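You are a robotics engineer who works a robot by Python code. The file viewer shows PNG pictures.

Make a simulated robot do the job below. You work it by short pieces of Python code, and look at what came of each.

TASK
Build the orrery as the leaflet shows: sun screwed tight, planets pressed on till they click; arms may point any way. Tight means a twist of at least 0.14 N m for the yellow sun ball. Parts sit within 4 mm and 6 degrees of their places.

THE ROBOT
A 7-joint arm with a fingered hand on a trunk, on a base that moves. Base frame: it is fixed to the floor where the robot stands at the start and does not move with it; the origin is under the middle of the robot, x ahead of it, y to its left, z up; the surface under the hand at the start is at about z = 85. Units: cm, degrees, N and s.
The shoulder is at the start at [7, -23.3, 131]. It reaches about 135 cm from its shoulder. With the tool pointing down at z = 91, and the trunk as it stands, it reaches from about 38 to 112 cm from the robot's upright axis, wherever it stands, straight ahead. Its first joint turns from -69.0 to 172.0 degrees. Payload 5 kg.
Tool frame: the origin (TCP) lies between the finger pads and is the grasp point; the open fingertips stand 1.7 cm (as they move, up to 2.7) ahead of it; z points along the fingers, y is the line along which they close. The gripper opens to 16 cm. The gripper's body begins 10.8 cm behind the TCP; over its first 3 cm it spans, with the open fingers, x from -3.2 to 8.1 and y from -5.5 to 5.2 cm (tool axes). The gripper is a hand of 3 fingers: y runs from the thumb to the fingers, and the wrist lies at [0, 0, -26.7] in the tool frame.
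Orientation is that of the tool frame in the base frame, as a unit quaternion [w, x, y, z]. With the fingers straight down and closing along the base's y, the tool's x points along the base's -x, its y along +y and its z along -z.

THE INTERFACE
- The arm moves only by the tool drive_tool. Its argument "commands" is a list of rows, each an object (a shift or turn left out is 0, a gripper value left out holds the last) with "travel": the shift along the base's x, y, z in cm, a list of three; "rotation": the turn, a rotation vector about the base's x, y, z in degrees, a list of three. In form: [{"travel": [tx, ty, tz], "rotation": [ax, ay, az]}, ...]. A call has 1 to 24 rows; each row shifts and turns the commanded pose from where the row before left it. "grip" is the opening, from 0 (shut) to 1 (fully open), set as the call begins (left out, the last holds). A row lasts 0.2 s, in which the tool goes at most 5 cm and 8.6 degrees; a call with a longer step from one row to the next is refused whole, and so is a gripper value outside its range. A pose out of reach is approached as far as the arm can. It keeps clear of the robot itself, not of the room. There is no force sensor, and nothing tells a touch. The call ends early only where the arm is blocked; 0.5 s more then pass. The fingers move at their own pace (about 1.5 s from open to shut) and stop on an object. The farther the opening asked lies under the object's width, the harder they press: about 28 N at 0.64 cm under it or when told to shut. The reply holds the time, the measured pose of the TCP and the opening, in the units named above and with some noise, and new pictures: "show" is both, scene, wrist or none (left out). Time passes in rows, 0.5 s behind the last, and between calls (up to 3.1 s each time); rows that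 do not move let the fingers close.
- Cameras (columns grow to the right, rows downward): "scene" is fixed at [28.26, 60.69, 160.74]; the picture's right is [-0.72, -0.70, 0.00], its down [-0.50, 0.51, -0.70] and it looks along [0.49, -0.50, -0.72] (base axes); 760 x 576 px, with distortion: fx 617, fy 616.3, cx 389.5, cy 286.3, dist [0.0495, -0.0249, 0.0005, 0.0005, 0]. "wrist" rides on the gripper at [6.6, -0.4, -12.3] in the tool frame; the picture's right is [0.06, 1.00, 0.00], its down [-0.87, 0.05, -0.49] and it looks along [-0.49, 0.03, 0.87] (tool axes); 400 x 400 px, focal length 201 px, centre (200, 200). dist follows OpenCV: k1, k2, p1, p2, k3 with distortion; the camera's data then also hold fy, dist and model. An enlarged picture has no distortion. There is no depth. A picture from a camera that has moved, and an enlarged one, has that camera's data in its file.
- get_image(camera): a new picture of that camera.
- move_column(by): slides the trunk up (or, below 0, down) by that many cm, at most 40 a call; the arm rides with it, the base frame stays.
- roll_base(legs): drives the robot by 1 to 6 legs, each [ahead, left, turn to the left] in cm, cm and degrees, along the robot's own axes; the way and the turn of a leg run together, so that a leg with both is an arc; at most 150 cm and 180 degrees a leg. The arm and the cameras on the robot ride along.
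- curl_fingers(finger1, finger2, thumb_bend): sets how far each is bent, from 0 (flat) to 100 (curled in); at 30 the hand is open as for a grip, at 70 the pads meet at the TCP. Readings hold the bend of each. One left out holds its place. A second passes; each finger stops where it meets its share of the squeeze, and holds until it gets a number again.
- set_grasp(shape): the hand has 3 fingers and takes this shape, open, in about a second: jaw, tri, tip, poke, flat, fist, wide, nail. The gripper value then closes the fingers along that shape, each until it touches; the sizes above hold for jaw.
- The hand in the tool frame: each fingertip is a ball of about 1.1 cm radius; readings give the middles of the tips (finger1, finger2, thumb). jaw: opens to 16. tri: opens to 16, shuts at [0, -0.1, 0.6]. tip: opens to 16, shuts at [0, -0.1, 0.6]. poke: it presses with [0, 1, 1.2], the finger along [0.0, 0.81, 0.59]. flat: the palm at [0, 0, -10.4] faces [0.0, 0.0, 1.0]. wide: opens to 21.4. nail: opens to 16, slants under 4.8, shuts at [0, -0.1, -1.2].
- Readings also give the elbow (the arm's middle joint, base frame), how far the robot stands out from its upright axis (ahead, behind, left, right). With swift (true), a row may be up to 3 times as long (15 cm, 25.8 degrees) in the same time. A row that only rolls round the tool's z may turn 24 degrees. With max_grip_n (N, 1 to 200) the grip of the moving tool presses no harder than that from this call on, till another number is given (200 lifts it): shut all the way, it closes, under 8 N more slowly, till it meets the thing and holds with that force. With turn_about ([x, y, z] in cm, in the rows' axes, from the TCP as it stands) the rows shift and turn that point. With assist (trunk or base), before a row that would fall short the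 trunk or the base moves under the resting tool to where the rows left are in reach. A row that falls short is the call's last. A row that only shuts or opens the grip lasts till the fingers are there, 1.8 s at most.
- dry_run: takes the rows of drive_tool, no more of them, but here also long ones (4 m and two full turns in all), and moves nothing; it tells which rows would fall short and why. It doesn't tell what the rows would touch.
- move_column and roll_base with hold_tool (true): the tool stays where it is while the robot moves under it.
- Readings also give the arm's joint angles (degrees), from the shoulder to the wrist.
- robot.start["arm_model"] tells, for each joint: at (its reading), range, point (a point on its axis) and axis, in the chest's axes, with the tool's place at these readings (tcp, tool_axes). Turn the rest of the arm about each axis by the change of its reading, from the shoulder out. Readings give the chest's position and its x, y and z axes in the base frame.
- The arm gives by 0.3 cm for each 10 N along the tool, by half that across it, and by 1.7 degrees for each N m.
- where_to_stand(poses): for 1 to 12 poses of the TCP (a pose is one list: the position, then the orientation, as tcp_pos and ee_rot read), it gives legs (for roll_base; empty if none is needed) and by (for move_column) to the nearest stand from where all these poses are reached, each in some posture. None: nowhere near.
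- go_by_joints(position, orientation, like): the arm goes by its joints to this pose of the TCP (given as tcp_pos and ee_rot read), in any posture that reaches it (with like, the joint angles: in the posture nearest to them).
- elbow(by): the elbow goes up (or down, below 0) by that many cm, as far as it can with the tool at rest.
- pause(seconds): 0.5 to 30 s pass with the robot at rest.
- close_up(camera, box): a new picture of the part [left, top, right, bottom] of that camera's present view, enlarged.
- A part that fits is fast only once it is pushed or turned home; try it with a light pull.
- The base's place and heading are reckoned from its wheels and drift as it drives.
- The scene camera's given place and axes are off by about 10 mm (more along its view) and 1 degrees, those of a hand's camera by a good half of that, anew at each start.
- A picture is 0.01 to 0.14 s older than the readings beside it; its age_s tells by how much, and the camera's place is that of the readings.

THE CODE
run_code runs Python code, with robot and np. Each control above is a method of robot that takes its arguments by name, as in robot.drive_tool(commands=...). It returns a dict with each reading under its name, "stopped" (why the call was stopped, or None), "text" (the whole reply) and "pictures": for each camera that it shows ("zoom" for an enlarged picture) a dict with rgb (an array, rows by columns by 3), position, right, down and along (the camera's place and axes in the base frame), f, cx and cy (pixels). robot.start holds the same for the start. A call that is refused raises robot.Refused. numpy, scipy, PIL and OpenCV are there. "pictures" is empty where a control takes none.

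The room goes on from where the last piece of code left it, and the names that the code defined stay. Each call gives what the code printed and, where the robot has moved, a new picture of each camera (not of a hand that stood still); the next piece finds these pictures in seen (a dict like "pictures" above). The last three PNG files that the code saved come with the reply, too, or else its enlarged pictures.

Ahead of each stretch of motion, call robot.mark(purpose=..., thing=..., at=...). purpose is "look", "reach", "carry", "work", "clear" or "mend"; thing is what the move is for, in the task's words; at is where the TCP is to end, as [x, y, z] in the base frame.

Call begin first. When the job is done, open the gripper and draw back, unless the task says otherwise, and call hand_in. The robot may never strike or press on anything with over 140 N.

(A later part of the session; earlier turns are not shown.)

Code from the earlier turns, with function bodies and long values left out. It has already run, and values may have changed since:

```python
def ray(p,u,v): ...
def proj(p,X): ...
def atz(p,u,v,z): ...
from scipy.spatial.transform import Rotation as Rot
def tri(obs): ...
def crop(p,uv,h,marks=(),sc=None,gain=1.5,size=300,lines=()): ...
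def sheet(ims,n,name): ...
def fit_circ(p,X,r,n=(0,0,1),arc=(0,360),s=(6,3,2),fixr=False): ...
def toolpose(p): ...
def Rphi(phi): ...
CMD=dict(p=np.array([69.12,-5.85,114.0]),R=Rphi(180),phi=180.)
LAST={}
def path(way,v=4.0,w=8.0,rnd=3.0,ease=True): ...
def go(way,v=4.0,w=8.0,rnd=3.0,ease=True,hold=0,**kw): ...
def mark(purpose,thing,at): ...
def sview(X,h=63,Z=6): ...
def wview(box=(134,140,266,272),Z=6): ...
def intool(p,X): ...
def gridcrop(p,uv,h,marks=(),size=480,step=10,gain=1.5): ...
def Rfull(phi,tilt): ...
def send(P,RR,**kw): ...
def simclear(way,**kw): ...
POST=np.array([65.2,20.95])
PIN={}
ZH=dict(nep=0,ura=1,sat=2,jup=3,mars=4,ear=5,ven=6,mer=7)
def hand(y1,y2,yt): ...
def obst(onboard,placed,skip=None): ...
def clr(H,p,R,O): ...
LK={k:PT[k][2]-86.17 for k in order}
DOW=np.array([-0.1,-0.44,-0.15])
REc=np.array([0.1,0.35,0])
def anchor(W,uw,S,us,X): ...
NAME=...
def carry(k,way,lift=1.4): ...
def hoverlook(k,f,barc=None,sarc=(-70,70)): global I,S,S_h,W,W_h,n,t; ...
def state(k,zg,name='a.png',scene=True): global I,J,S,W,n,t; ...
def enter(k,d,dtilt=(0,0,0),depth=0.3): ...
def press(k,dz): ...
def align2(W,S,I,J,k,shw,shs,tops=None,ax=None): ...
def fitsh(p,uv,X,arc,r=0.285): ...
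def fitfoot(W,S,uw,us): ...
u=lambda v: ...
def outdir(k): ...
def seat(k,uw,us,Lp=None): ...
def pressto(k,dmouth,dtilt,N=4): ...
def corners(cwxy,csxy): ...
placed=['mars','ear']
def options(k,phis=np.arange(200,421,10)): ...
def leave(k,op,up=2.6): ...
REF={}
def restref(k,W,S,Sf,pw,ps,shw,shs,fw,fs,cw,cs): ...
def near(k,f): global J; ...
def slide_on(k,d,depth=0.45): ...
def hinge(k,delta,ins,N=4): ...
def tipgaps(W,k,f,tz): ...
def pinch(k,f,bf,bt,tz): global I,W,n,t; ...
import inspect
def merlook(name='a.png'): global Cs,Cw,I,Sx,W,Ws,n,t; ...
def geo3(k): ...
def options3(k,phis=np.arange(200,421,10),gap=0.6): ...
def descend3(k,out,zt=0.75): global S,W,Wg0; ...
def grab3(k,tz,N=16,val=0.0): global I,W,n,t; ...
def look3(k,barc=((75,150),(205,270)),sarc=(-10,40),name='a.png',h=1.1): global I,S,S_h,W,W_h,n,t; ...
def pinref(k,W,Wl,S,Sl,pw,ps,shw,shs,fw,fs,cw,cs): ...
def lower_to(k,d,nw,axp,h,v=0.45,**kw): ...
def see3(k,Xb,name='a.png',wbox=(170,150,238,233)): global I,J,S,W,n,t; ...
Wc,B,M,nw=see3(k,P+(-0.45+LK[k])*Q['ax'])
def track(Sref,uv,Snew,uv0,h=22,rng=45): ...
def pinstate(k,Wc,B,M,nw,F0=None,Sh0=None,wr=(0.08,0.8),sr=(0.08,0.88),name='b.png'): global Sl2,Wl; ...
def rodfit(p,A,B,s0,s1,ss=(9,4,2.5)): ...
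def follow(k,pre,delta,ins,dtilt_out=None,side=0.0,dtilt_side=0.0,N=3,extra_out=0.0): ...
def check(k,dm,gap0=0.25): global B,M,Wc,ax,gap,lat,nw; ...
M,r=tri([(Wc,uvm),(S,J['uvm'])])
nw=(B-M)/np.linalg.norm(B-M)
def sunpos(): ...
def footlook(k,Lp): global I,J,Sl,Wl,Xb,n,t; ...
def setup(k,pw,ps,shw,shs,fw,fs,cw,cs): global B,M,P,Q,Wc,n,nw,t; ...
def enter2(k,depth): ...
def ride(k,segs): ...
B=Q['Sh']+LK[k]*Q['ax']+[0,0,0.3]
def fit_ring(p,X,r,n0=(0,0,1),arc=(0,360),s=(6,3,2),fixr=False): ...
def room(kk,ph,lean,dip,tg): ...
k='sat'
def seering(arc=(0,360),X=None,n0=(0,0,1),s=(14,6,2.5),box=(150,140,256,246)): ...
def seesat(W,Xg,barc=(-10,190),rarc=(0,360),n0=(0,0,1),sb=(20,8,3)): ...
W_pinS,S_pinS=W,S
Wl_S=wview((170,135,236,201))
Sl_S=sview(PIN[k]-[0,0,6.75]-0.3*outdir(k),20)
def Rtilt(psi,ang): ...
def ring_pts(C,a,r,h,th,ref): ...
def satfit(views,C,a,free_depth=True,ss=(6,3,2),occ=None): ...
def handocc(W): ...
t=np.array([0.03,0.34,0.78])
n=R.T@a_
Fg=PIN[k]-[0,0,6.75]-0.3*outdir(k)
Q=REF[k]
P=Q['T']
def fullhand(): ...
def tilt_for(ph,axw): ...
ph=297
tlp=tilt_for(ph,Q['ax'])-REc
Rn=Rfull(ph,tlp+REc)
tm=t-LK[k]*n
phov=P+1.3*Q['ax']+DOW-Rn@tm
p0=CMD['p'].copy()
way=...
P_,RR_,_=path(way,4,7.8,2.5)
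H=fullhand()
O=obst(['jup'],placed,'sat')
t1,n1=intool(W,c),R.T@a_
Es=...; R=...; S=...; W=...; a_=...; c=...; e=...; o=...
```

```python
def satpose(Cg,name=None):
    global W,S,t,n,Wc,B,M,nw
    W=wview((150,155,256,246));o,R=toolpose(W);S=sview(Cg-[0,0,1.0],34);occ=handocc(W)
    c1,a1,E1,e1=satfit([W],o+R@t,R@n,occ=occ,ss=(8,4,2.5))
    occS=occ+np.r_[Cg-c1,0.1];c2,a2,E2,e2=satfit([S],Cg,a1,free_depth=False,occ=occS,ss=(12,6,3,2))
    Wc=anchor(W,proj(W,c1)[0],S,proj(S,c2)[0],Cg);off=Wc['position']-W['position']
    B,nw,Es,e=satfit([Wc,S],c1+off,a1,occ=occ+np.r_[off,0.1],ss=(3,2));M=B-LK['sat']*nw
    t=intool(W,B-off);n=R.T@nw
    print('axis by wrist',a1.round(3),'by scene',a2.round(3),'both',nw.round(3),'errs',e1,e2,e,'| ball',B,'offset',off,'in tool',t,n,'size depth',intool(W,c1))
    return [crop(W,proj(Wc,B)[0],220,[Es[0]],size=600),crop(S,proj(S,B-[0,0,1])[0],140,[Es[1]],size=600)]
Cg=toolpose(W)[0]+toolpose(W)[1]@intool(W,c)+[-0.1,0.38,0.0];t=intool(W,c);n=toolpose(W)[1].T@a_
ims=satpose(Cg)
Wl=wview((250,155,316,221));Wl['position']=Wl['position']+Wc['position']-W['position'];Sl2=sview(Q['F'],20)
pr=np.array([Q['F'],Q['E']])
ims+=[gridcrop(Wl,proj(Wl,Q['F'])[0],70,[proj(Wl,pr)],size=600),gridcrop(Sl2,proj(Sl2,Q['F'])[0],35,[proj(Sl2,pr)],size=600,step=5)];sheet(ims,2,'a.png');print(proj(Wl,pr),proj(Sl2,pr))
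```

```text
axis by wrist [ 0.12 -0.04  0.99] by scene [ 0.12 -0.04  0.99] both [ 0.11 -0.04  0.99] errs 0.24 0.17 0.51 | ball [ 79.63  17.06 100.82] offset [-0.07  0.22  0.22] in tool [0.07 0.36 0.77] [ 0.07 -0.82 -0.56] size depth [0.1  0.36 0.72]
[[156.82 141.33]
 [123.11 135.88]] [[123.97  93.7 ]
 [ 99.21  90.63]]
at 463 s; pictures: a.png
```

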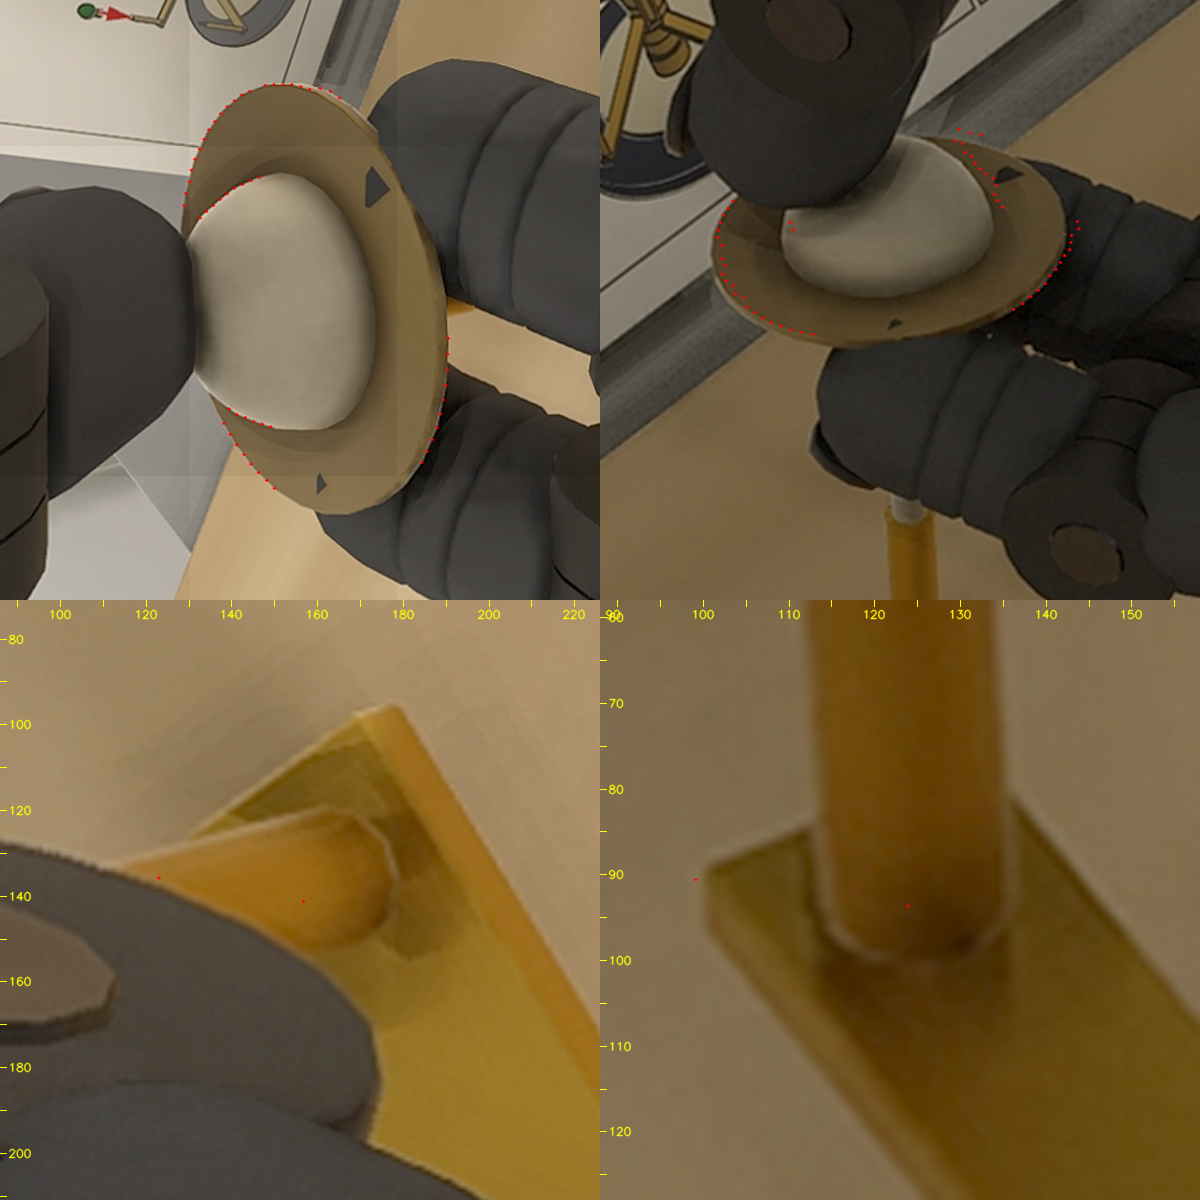

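```python
src=inspect.getsource(satfit).replace("(tq<dist[:,None]+1.0)","(tq<dist[:,None]+0.1)");exec(src)
def satpose(Cg,name=None):
    global W,S,t,n,Wc,B,M,nw
    W=wview((150,155,256,246));o,R=toolpose(W);S=sview(Cg-[0,0,1.0],34);occ=handocc(W)
    c1,a1,E1,e1=satfit([W],o+R@t,R@n,occ=occ,ss=(8,4,2.5))
    occS=occ+np.r_[Cg-c1,0.1];c2,a2,E2,e2=satfit([S],Cg,a1,free_depth=False,occ=occS,ss=(12,6,3,2))
    Wc=dict(W);a,d=ray(S,*proj(S,c2)[0]);off=a+d*((Cg-a)@d)-c1;Wc['position']=W['position']+off
    B,nw,Es,e=satfit([Wc,S],c1+off,(a1+a2)/2,occ=occ+np.r_[off,0.1],ss=(3,2));M=B-LK['sat']*nw
    t=intool(W,B-off);n=R.T@nw
    print('axis by wrist',a1.round(3),'by scene',a2.round(3),'both',nw.round(3),'errs',e1,e2,e,'| ball',B,'offset',off,'in tool',t,n)
    return [crop(W,proj(Wc,B)[0],220,[Es[0]],size=600),crop(S,proj(S,B-[0,0,1])[0],140,[Es[1]],size=600)]
ims=satpose(B)
Wl=wview((250,155,316,221));Wl['position']=Wl['position']+Wc['position']-W['position'];Sl2=sview(Q['F']+[0,0,2],40)
Fw,_,E1,e1=fit_circ(Wl,atz(Wl,165,135.5,Q['F'][2]),0.283,n=Q['ax'],arc=(-85,85),fixr=True,s=(3,2))
Fs,_,E2,e2=fit_circ(Sl2,Q['F']+[0.02,-0.03,0],0.283,n=Q['ax'],arc=(-75,75),fixr=True,s=(2.5,2))
F,r=tri([(Wl,proj(Wl,Fw)[0]),(Sl2,proj(Sl2,Fs)[0])]);print('foot',F,r,e1,e2,'ref',Q['F'])
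N2,E3,e3=rodfit(Sl2,F,F+Q['Lp']*Q['ax'],0.08,0.85,ss=(5,3,2));eo=outdir(k);et=np.cross([0,0,1.],eo);rad=(Q['ax']@eo)/Q['ax'][2]
ta=-(N2@(np.array([0,0,1.])+rad*eo))/(N2@et);ax=np.array([0,0,1.])+rad*eo+ta*et;ax/=np.linalg.norm(ax);print('pin axis',ax.round(3),'ref',Q['ax'].round(3),e3,'foot off plane',(F-Sl2['position'])@N2)
Sh=F+Q['Lp']*ax;dd=M-Sh;gap=dd@ax;lat=dd-gap*ax;print('gap',gap,'lat',lat)
ims+=[gridcrop(Wl,proj(Wl,F)[0],50,[E1,proj(Wl,F)],size=600),crop(Sl2,proj(Sl2,F+[0,0,2.9])[0],130,[E2,E3,proj(Sl2,Sh)],size=600)];sheet(ims,2,'a.png')
```

```text
axis by wrist [ 0.12 -0.04  0.99] by scene [ 0.12 -0.04  0.99] both [ 0.12 -0.04  0.99] errs 0.29 0.27 0.28 | ball [ 79.66  17.16 100.76] offset [-0.01  0.37  0.13] in tool [0.1  0.36 0.71] [ 0.07 -0.83 -0.56]
foot [79.25 17.45 90.9 ] [0.017, 0.017] 0.652850766699668 0.34116737102858175 ref [79.23 17.48 90.94]
pin axis [ 0.05 -0.04  1.  ] ref [ 0.05 -0.03  1.  ] (0.277, 0.15) foot off plane -0.021796758919616462
gap 2.13107479263054 lat [-0.21  0.09  0.01]
at 463 s; pictures: a.png
```

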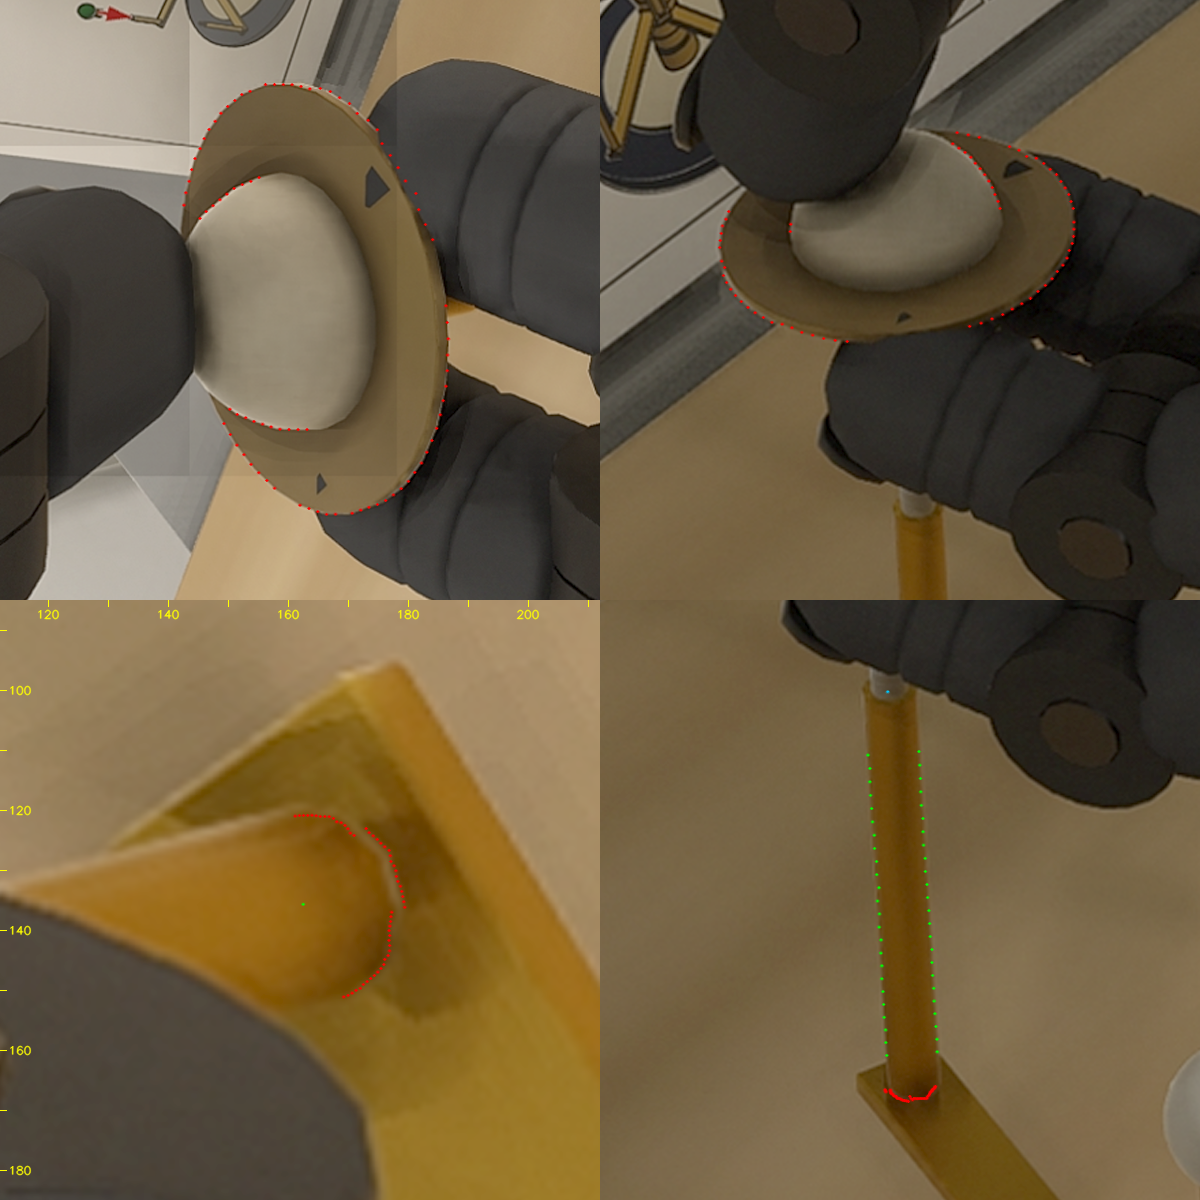

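```python
def settilt(): CMD['tilt']=np.degrees(Rot.from_matrix(CMD['R']@Rphi(CMD['phi']).T).as_rotvec())
def mouthmove(steps,**kw):
    """steps: (shift of the socket's mouth, turn about it as a rotation vector in degrees), both counted from now"""
    tm=t-LK[k]*n;m0=CMD['p']+CMD['R']@tm;RR=[Rot.from_rotvec(np.radians(r)).as_matrix()@CMD['R'] for d,r in steps]
    r=send([m0+d-R@tm for (d,_),R in zip(steps,RR)],RR,**kw);settilt();return r
def satcheck(Bg,Fg=None):
    global Wl,Sl2,F,Sh,ax,gap,lat
    ims=satpose(Bg);Q=REF[k];Fg=Q['now'][0] if Fg is None else Fg;ax0=(Q['now'][1]-Q['now'][0]);ax0/=np.linalg.norm(ax0)
    Sl2=sview(Fg+[0,0,2],40);fs,c=track(Q['Sl'],Q['fs'],Sl2,proj(Sl2,Fg)[0]);a,d=ray(Sl2,*fs);Fg=a+d*((Fg-a)@d)
    u,v=(proj(Wc,Fg)[0]-[W['cx'],W['cy']])/6+200;u,v=int(min(u,366)),int(v);Wl=wview((u-33,v-33,u+33,v+33));Wl['position']=Wl['position']+Wc['position']-W['position']
    Fw,_,E1,e1=fit_circ(Wl,Fg,0.283,n=ax0,arc=(-85,85),fixr=True,s=(7,4,2))
    F,r=tri([(Wl,proj(Wl,Fw)[0]),(Sl2,fs)]);eo=outdir(k);et=np.cross([0,0,1.],eo);L=np.linalg.norm(F[:2]-POST)
    rad=(Q['ax']@eo)/Q['ax'][2]+(Q['F'][2]-0.03-F[2])/L
    N2,E3,e3=rodfit(Sl2,F,F+Q['Lp']*ax0,0.08,0.55,ss=(5,3,2));ta=-(N2@(np.array([0,0,1.])+rad*eo))/(N2@et);ax=np.array([0,0,1.])+rad*eo+ta*et;ax/=np.linalg.norm(ax)
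    Sh=F+Q['Lp']*ax;Q['now']=(F,Sh);dd=M-Sh;gap=dd@ax;lat=dd-gap*ax
    print('foot',F,'moved',(F-Q['F']).round(2),r,'c',round(c,2),round(e1,2),e3,'| mouth-foot',(np.linalg.norm(M-F)-Q['Lp']).round(3))
    print('pin lean out %.1f side %.1f | planet lean out %.1f side %.1f'%tuple(np.degrees([ax@eo,ax@et,nw@eo,nw@et])),'| gap %.3f'%gap,'lateral',lat.round(3),'out %.3f side %.3f'%(lat@eo,lat@et))
    ims+=[gridcrop(Wl,proj(Wl,F)[0],60,[E1,proj(Wl,F)],size=600),crop(Sl2,proj(Sl2,F+[0,0,2.9])[0],150,[fs,E3,proj(Sl2,Sh)],size=600)];sheet(ims,2,'a.png')
Q['now']=(F,Sh);dt=np.degrees(np.cross(nw,ax));dn=gap-0.724-0.35;print(dt,dn)
mouthmove([(-lat*s1-ax*dn*s2,dt*s1) for s1,s2 in((0.4,0.2),(0.8,0.5),(1,0.8),(1,1))])
satcheck(Sh+(1.07+LK[k])*ax)
```

```text
[-0.21 -4.02 -0.14] 1.05707479263054
t 463.6 tcp [79.32, 16.65, 100.25] err [0.11 0.12 0.03] rot [-0.09  0.47  0.01] w 1.52 tips [[1.48, 1.71, 0.6], [-1.5, 1.5, 0.51], [0.06, -1.74, 0.36]] j [141.8, 25.7, -119.1, 121.1, -55.7, -16.7, -8.2] 
axis by wrist [ 0.05 -0.03  1.  ] by scene [ 0.05 -0.03  1.  ] both [ 0.05 -0.03  1.  ] errs 0.34 0.27 0.32 | ball [79.66 17.06 99.74] offset [-0.16  0.54  0.15] in tool [0.09 0.36 0.73] [ 0.07 -0.83 -0.56]
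foot [79.23 17.44 90.93] moved [ 0.01 -0.04 -0.01] [0.002, 0.002] c 0.98 0.67 (0.278, 0.1) | mouth-foot 1.072
pin lean out 3.1 side -1.6 | planet lean out 3.1 side -1.1 | gap 1.072 lateral [ 0.02 -0.05 -0.  ] out 0.035 side -0.042
at 464 s; pictures: scene, wrist, a.png
```

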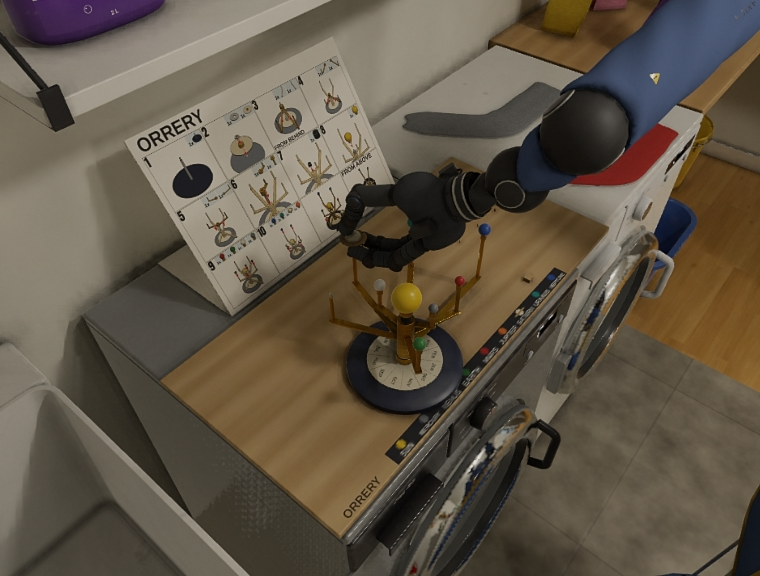

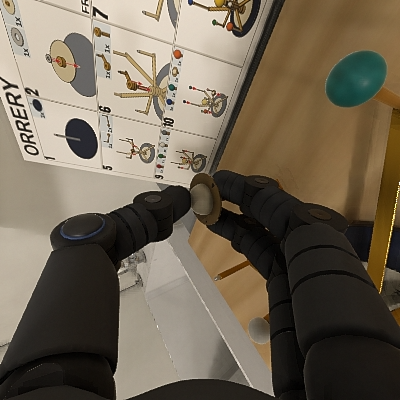

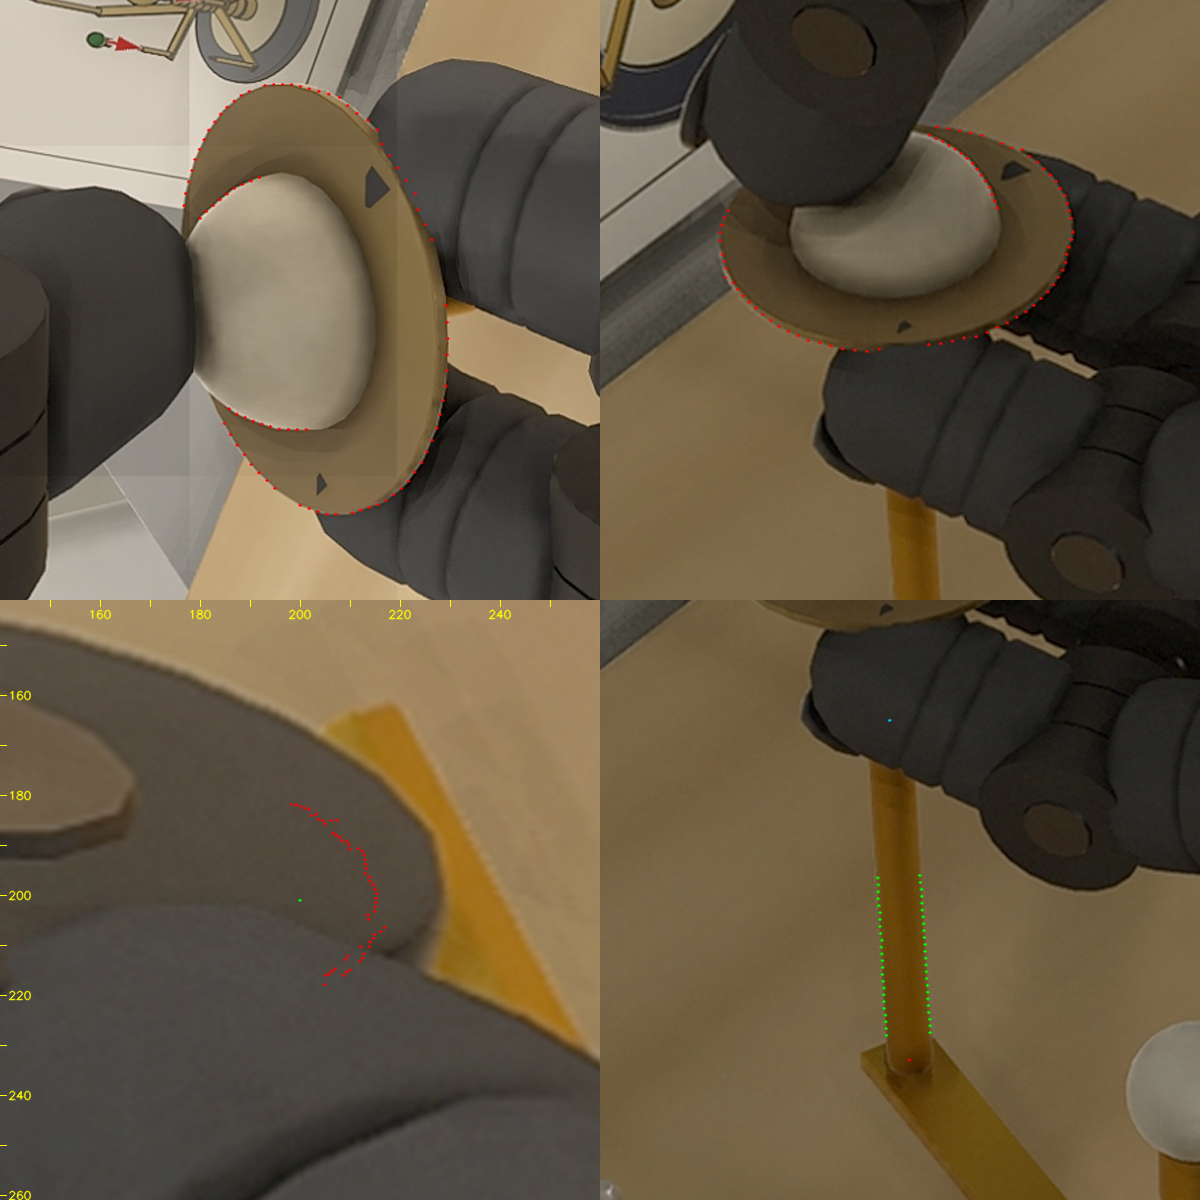

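```python
def bycorner(cw):
    global F,Sh,ax,gap,lat
    Q=REF[k];eo=outdir(k);et=np.cross([0,0,1.],eo);e=Q['E']-Q['F'];u=np.cross(et,ax);u/=np.linalg.norm(u);v=np.cross(ax,u)
    w=(e@eo+0.02)*u-abs(e@et)*v;Wv=dict(Wl);Wv['position']=Wl['position']-w
    fs=proj(Sl2,Q['now'][0])[0];F,r=tri([(Wv,cw),(Sl2,fs)]);L=np.linalg.norm(F[:2]-POST)
    Sh=F+Q['Lp']*ax;dd=M-Sh;gap=dd@ax;lat=dd-gap*ax;print('foot',F,r,'gap %.3f'%gap,'lateral',lat.round(3),'out %.3f side %.3f'%(lat@eo,lat@et),'corner predicted',proj(Wl,Q['now'][0]+w))
bycorner((210.5,163.7))
sheet([gridcrop(Wl,(213,168),20,size=600,step=5)],1,'a.png')
```

```text
foot [79.22 17.45 90.93] [0.006, 0.006] gap 1.068 lateral [ 0.03 -0.05 -0.  ] out 0.045 side -0.042 corner predicted [[209.97 162.99]]
at 464 s; pictures: a.png
```

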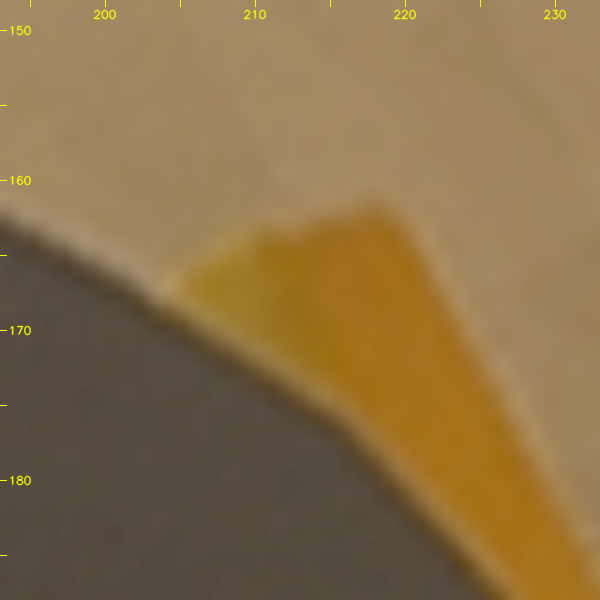

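```python
def satcheck(Bg):
    global Wl,Sl2,F,Sh,ax,gap,lat
    ims=satpose(Bg);Q=REF[k];Fg=Q['now'][0];ax0=(Q['now'][1]-Q['now'][0]);ax0/=np.linalg.norm(ax0)
    Sl2=sview(Fg+[0,0,2],40);fs,c=track(Q['Sl'],Q['fs'],Sl2,proj(Sl2,Fg)[0]);a,d=ray(Sl2,*fs);eo=outdir(k);et=np.cross([0,0,1.],eo)
    F=a+d*((Fg-a)@eo)/(d@eo);L=np.linalg.norm(F[:2]-POST);rad=(Q['ax']@eo)/Q['ax'][2]+(Q['F'][2]-0.02-F[2])/L
    u,v=(proj(Wc,F)[0]-[W['cx'],W['cy']])/6+200;u,v=int(min(u,366)),int(v);Wl=wview((u-33,v-33,u+33,v+33));Wl['position']=Wl['position']+Wc['position']-W['position']
    N2,E3,e3=rodfit(Sl2,F,F+Q['Lp']*ax0,0.08,0.5,ss=(5,3,2));ta=-(N2@(np.array([0,0,1.])+rad*eo))/(N2@et);ax=np.array([0,0,1.])+rad*eo+ta*et;ax/=np.linalg.norm(ax)
    Sh=F+Q['Lp']*ax;Q['now']=(F,Sh);dd=M-Sh;gap=dd@ax;lat=dd-gap*ax
    print('foot',F,'moved',(F-Q['F']).round(2),'c',round(c,2),e3)
    print('pin lean out %.1f side %.1f | planet lean out %.1f side %.1f'%tuple(np.degrees([ax@eo,ax@et,nw@eo,nw@et])),'| gap %.3f'%gap,'lateral',lat.round(3),'out %.3f side %.3f'%(lat@eo,lat@et))
    e=Q['E']-Q['F'];u=np.cross(et,ax);u/=np.linalg.norm(u);v=np.cross(ax,u);w=(e@eo+0.02)*u-abs(e@et)*v
    edge=proj(Wl,np.array([F+w-s*u-0.27*ax for s in np.arange(0,3,0.25)]+[F+w]))
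    ims+=[gridcrop(Wl,proj(Wl,F)[0]+[20,0],70,[edge],size=600),crop(Sl2,proj(Sl2,F+[0,0,2.9])[0],150,[fs,E3,proj(Sl2,Sh)],size=600)];sheet(ims,2,'a.png')
mark('work',NAME[k],CMD['p']-2.0*ax);d1=-0.85*lat;tot=gap-0.33;B0=B.copy()
mouthmove([(d1-ax*s,np.zeros(3)) for s in(0.1,0.35*tot,0.7*tot,tot)])
satcheck(B0+d1-tot*ax)
```

```text
t 464.9 tcp [79.15, 16.62, 99.58] err [0.   0.01 0.09] rot [-0.09  0.47  0.01] w 1.52 tips [[1.48, 1.71, 0.6], [-1.5, 1.5, 0.51], [0.06, -1.74, 0.36]] j [141.3, 25.6, -119.2, 121.5, -55.8, -17.4, -7.8] 
axis by wrist [ 0.05 -0.03  1.  ] by scene [ 0.05 -0.04  1.  ] both [ 0.05 -0.04  1.  ] errs 0.36 0.34 0.35 | ball [79.58 17.08 99.02] offset [-0.05  0.48  0.17] in tool [0.09 0.36 0.72] [ 0.07 -0.83 -0.56]
foot [79.22 17.4  90.95] moved [-0.   -0.08  0.01] c 0.97 (0.279, 0.14)
pin lean out 3.0 side -1.8 | planet lean out 3.2 side -1.2 | gap 0.332 lateral [-0.01  0.01  0.  ] out -0.014 side 0.004
at 465 s; pictures: scene, wrist, a.png
```

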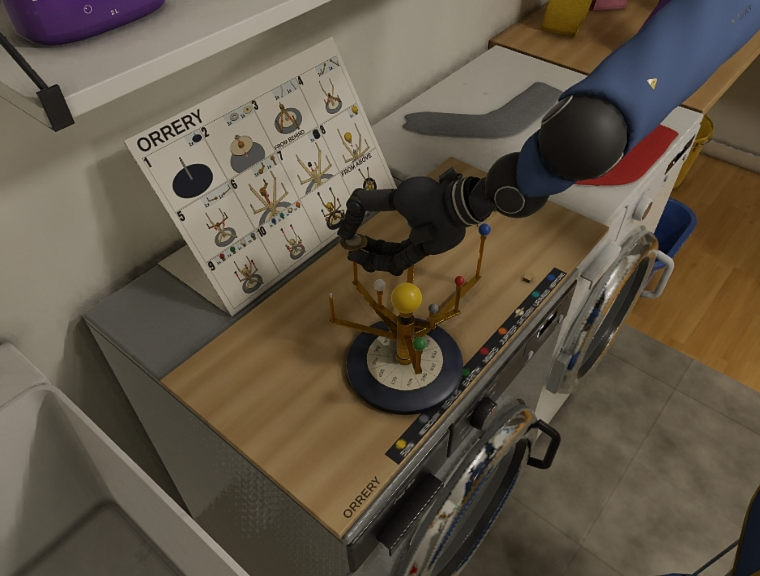

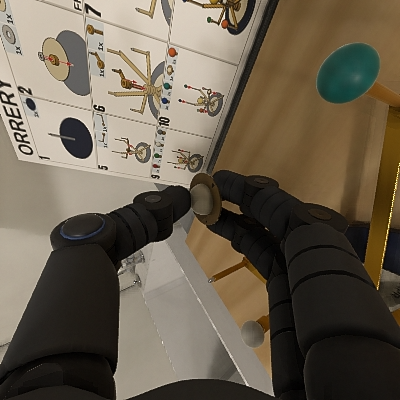

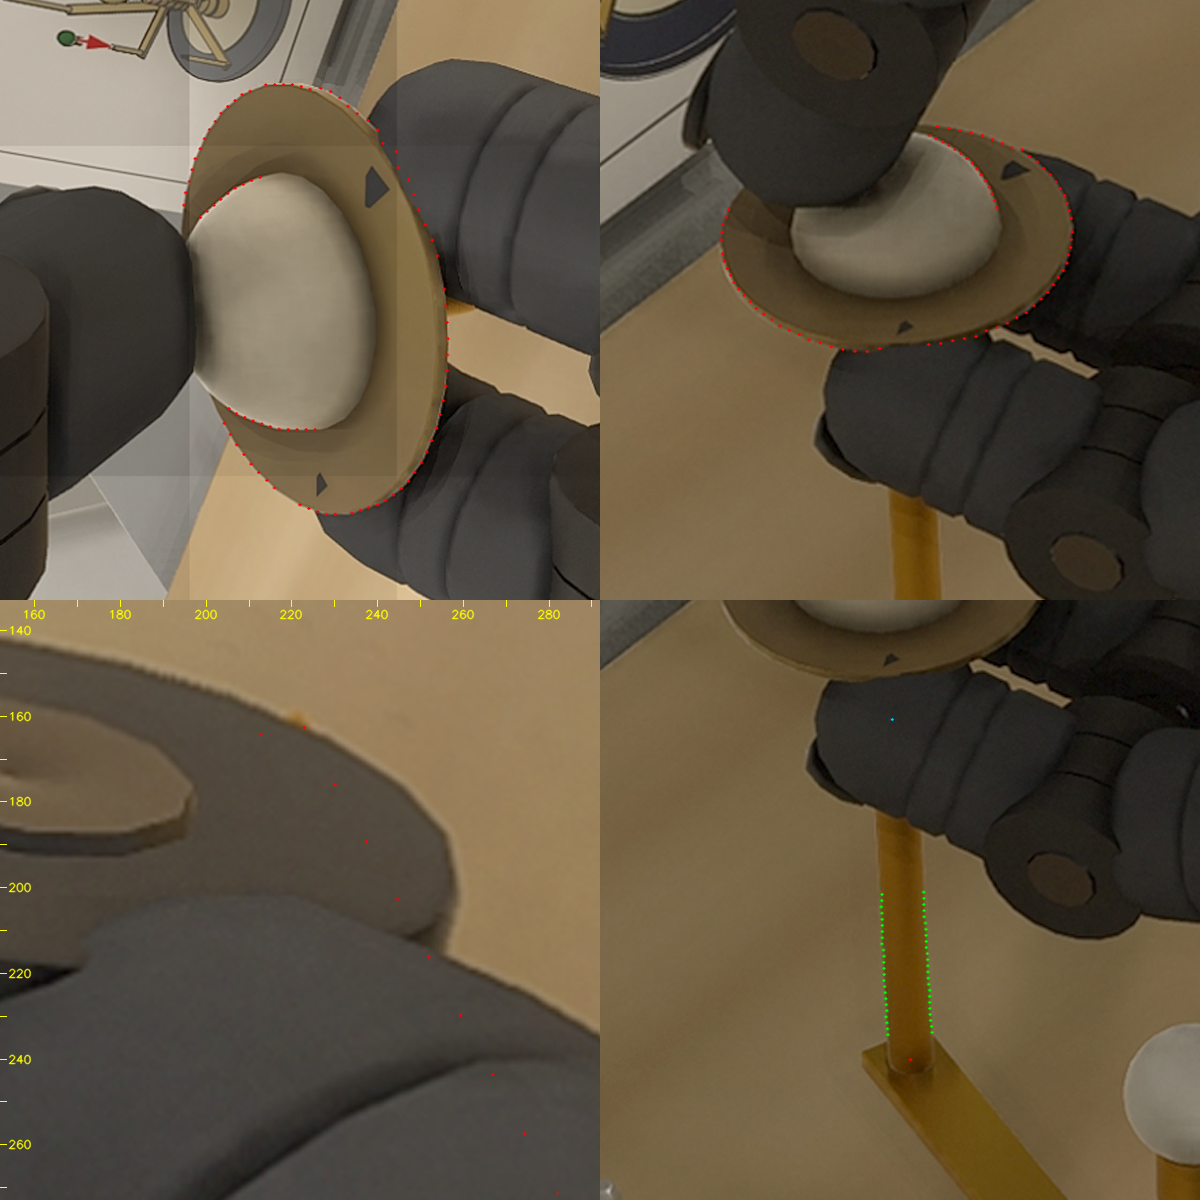

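```python
def ride(k,segs):
    """segs: (dip of the arm in degrees, way along the pin, extra outward, extra sideways, rows); returns the ball's shift"""
    F,Sh=REF[k]['now'];e=F[:2]-POST;eo=np.r_[e/np.linalg.norm(e),0];et=np.cross([0,0,1.],eo);Hb=np.r_[POST,89.65+0.9*ZH[k]]
    tm=t-LK[k]*n;m0=CMD['p']+CMD['R']@tm;R0=CMD['R'];b0=CMD['p']+R0@t;Pp=[];RR=[]
    for delta,ins,xo,xs,N in segs:
        ax=(Sh-F)/np.linalg.norm(Sh-F)
        for s in np.arange(1,N+1)/N:
            Q_=Rot.from_rotvec(np.radians(et*delta*s)).as_matrix();m=m0+(Q_@(Sh-Hb)-(Sh-Hb))-ins*s*(Q_@ax)+s*(xs*et+xo*eo)
            Rn=Q_@R0;Pp.append(m-Rn@tm);RR.append(Rn)
        m0=m;R0=Rn;F,Sh=Hb+Q_@(F-Hb),Hb+Q_@(Sh-Hb)
    mark('work',NAME[k],Pp[-1]);send(Pp,RR);settilt();REF[k]['now']=(F,Sh);db=CMD['p']+CMD['R']@t-b0;print('ball by',db.round(2));return db
B0=B.copy();db=ride(k,[(0,0.34,0,0,2),(4.5,0.08,0,0,6)]);satcheck(B0+db);print('held back by',B-(B0+db),'sun',sunpos())
```

```text
t 467.1 tcp [79.81, 16.58, 98.07] err [0.13 0.1  0.16] rot [ 0.21  0.26 -0.12] w 1.47 tips [[1.46, 1.74, 0.5], [-1.5, 1.5, 0.51], [0.06, -1.74, 0.36]] j [140.0, 26.8, -119.3, 120.2, -54.0, -14.4, -8.4] 
ball by [ 0.48 -0.11 -1.61]
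axis by wrist [ 0.12 -0.06  0.99] by scene [ 0.11 -0.06  0.99] both [ 0.12 -0.06  0.99] errs 0.35 0.23 0.32 | ball [80.12 16.95 97.48] offset [-0.03  0.38  0.11] in tool [0.07 0.33 0.73] [ 0.07 -0.82 -0.56]
foot [79.15 17.43 89.78] moved [-0.08 -0.05 -1.16] c 0.92 (0.28, 0.08)
pin lean out 7.6 side -1.4 | planet lean out 7.2 side -1.6 | gap 0.021 lateral [ 0.03 -0.03 -0.01] out 0.040 side -0.024
held back by [ 0.06 -0.02  0.06] sun (array([ 65.2 ,  20.93, 100.84]), array([146.52, 108.24]))
at 467 s; pictures: scene, wrist, a.png
```

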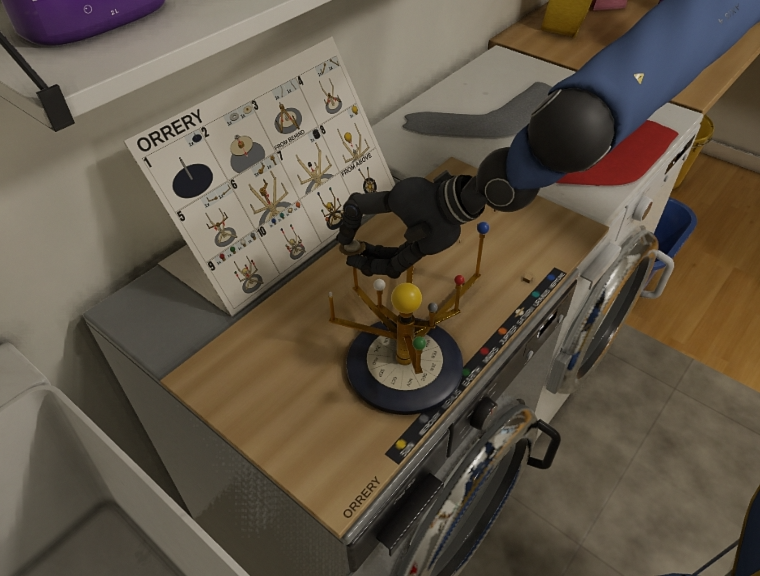

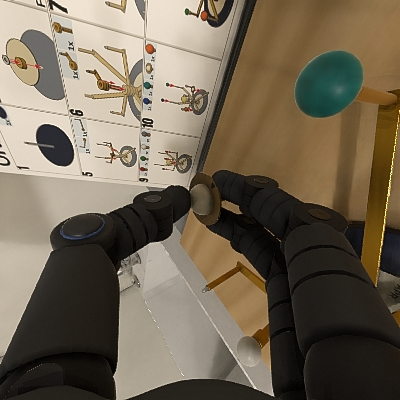

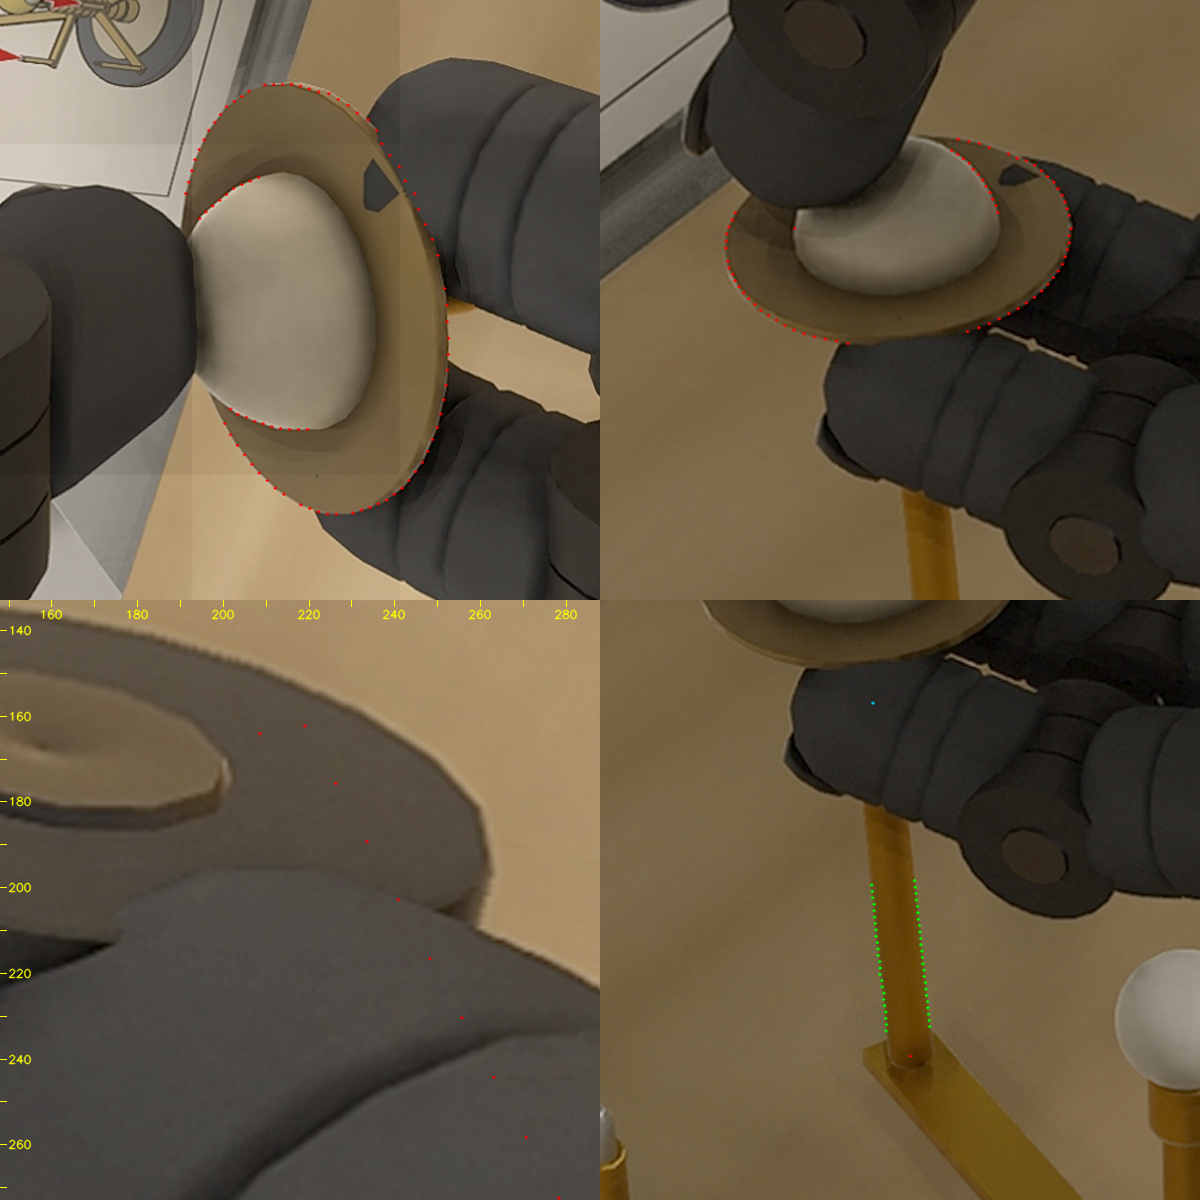

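```python
B1=B.copy();db=ride(k,[(1.4,0.05,0,0,2)]);satcheck(B1+db);print('held back by',B-(B1+db),'sun',sunpos())
```

```text
t 467.8 tcp [79.85, 16.56, 97.71] err [0.02 0.11 0.22] rot [ 0.1   0.03 -0.18] w 1.46 tips [[1.46, 1.74, 0.5], [-1.5, 1.5, 0.51], [0.06, -1.74, 0.36]] j [139.6, 27.1, -119.1, 119.7, -53.8, -13.4, -8.5] 
ball by [ 0.13 -0.03 -0.43]
axis by wrist [ 0.14 -0.06  0.99] by scene [ 0.13 -0.06  0.99] both [ 0.14 -0.06  0.99] errs 0.35 0.24 0.32 | ball [80.3  16.9  97.11] offset [0.09 0.26 0.09] in tool [0.07 0.3  0.72] [ 0.07 -0.82 -0.56]
foot [79.11 17.46 89.55] moved [-0.12 -0.02 -1.39] c 0.9 (0.28, 0.07)
pin lean out 8.6 side -1.2 | planet lean out 8.4 side -1.4 | gap -0.080 lateral [ 0.14 -0.11 -0.03] out 0.158 side -0.074
held back by [ 0.05 -0.02  0.06] sun (array([ 65.21,  20.93, 100.84]), array([146.5 , 108.14]))
at 468 s; pictures: scene, wrist, a.png
```

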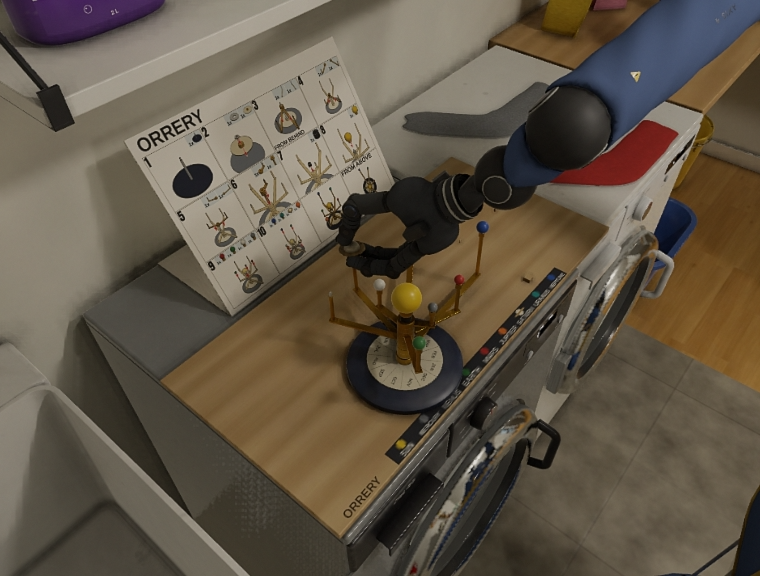

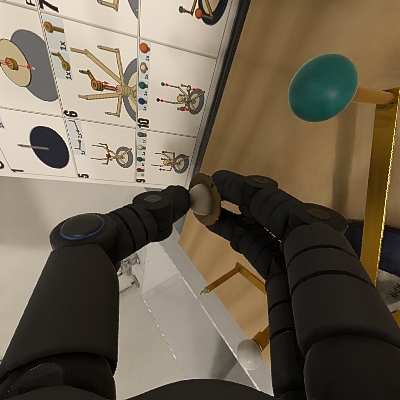

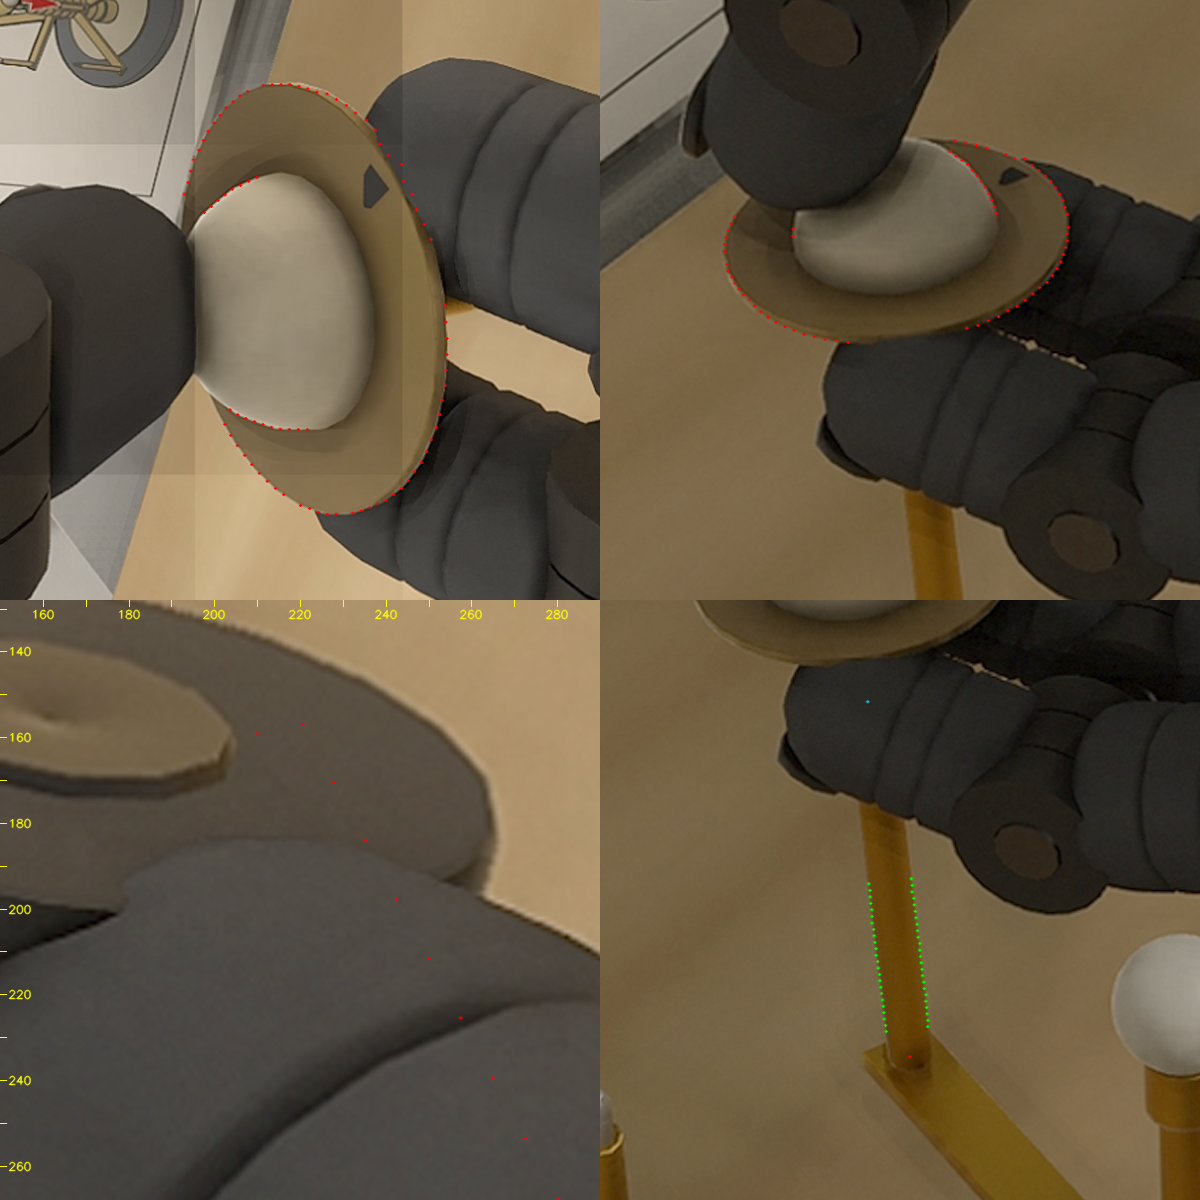

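```python
db=ride(k,[(-5.9,-0.13,0,0,6),(-0.1,-0.55,0,0,3)])
Bg=B0-0.33*Q['ax']+[-0.1,0.03,0.35];Q['now']=(Q['F']+[0.02,-0.08,0.3],Q['Sh']+[-0.1,-0.05,0.3]);satcheck(Bg);print('sun',sunpos())
```

```text
t 469.8 tcp [79.11, 16.83, 99.71] err [-0.01  0.22 -0.01] rot [0.14 0.43 0.01] w 1.42 tips [[1.5, 1.69, 0.61], [-1.43, 1.58, 0.59], [-0.03, -1.61, 0.38]] j [141.8, 25.4, -119.6, 121.7, -55.3, -17.5, -7.5] 
ball by [-0.64  0.15  2.27]
axis by wrist [ 0.04 -0.01  1.  ] by scene [ 0.02 -0.03  1.  ] both [ 0.04 -0.01  1.  ] errs 0.4 0.37 0.49 | ball [79.5  17.15 99.05] offset [-0.15  0.27  0.02] in tool [-0.    0.37  0.88] [ 0.04 -0.83 -0.56]
foot [79.24 17.38 91.36] moved [ 0.02 -0.1   0.43] c 0.98 (0.277, 0.16)
pin lean out 1.4 side -0.8 | planet lean out 2.3 side 0.1 | gap -0.063 lateral [ 0.06 -0.11 -0.  ] out 0.087 side -0.089
sun (array([ 65.2 ,  20.93, 100.84]), array([146.45, 108.35]))
at 470 s; pictures: scene, wrist, a.png
```

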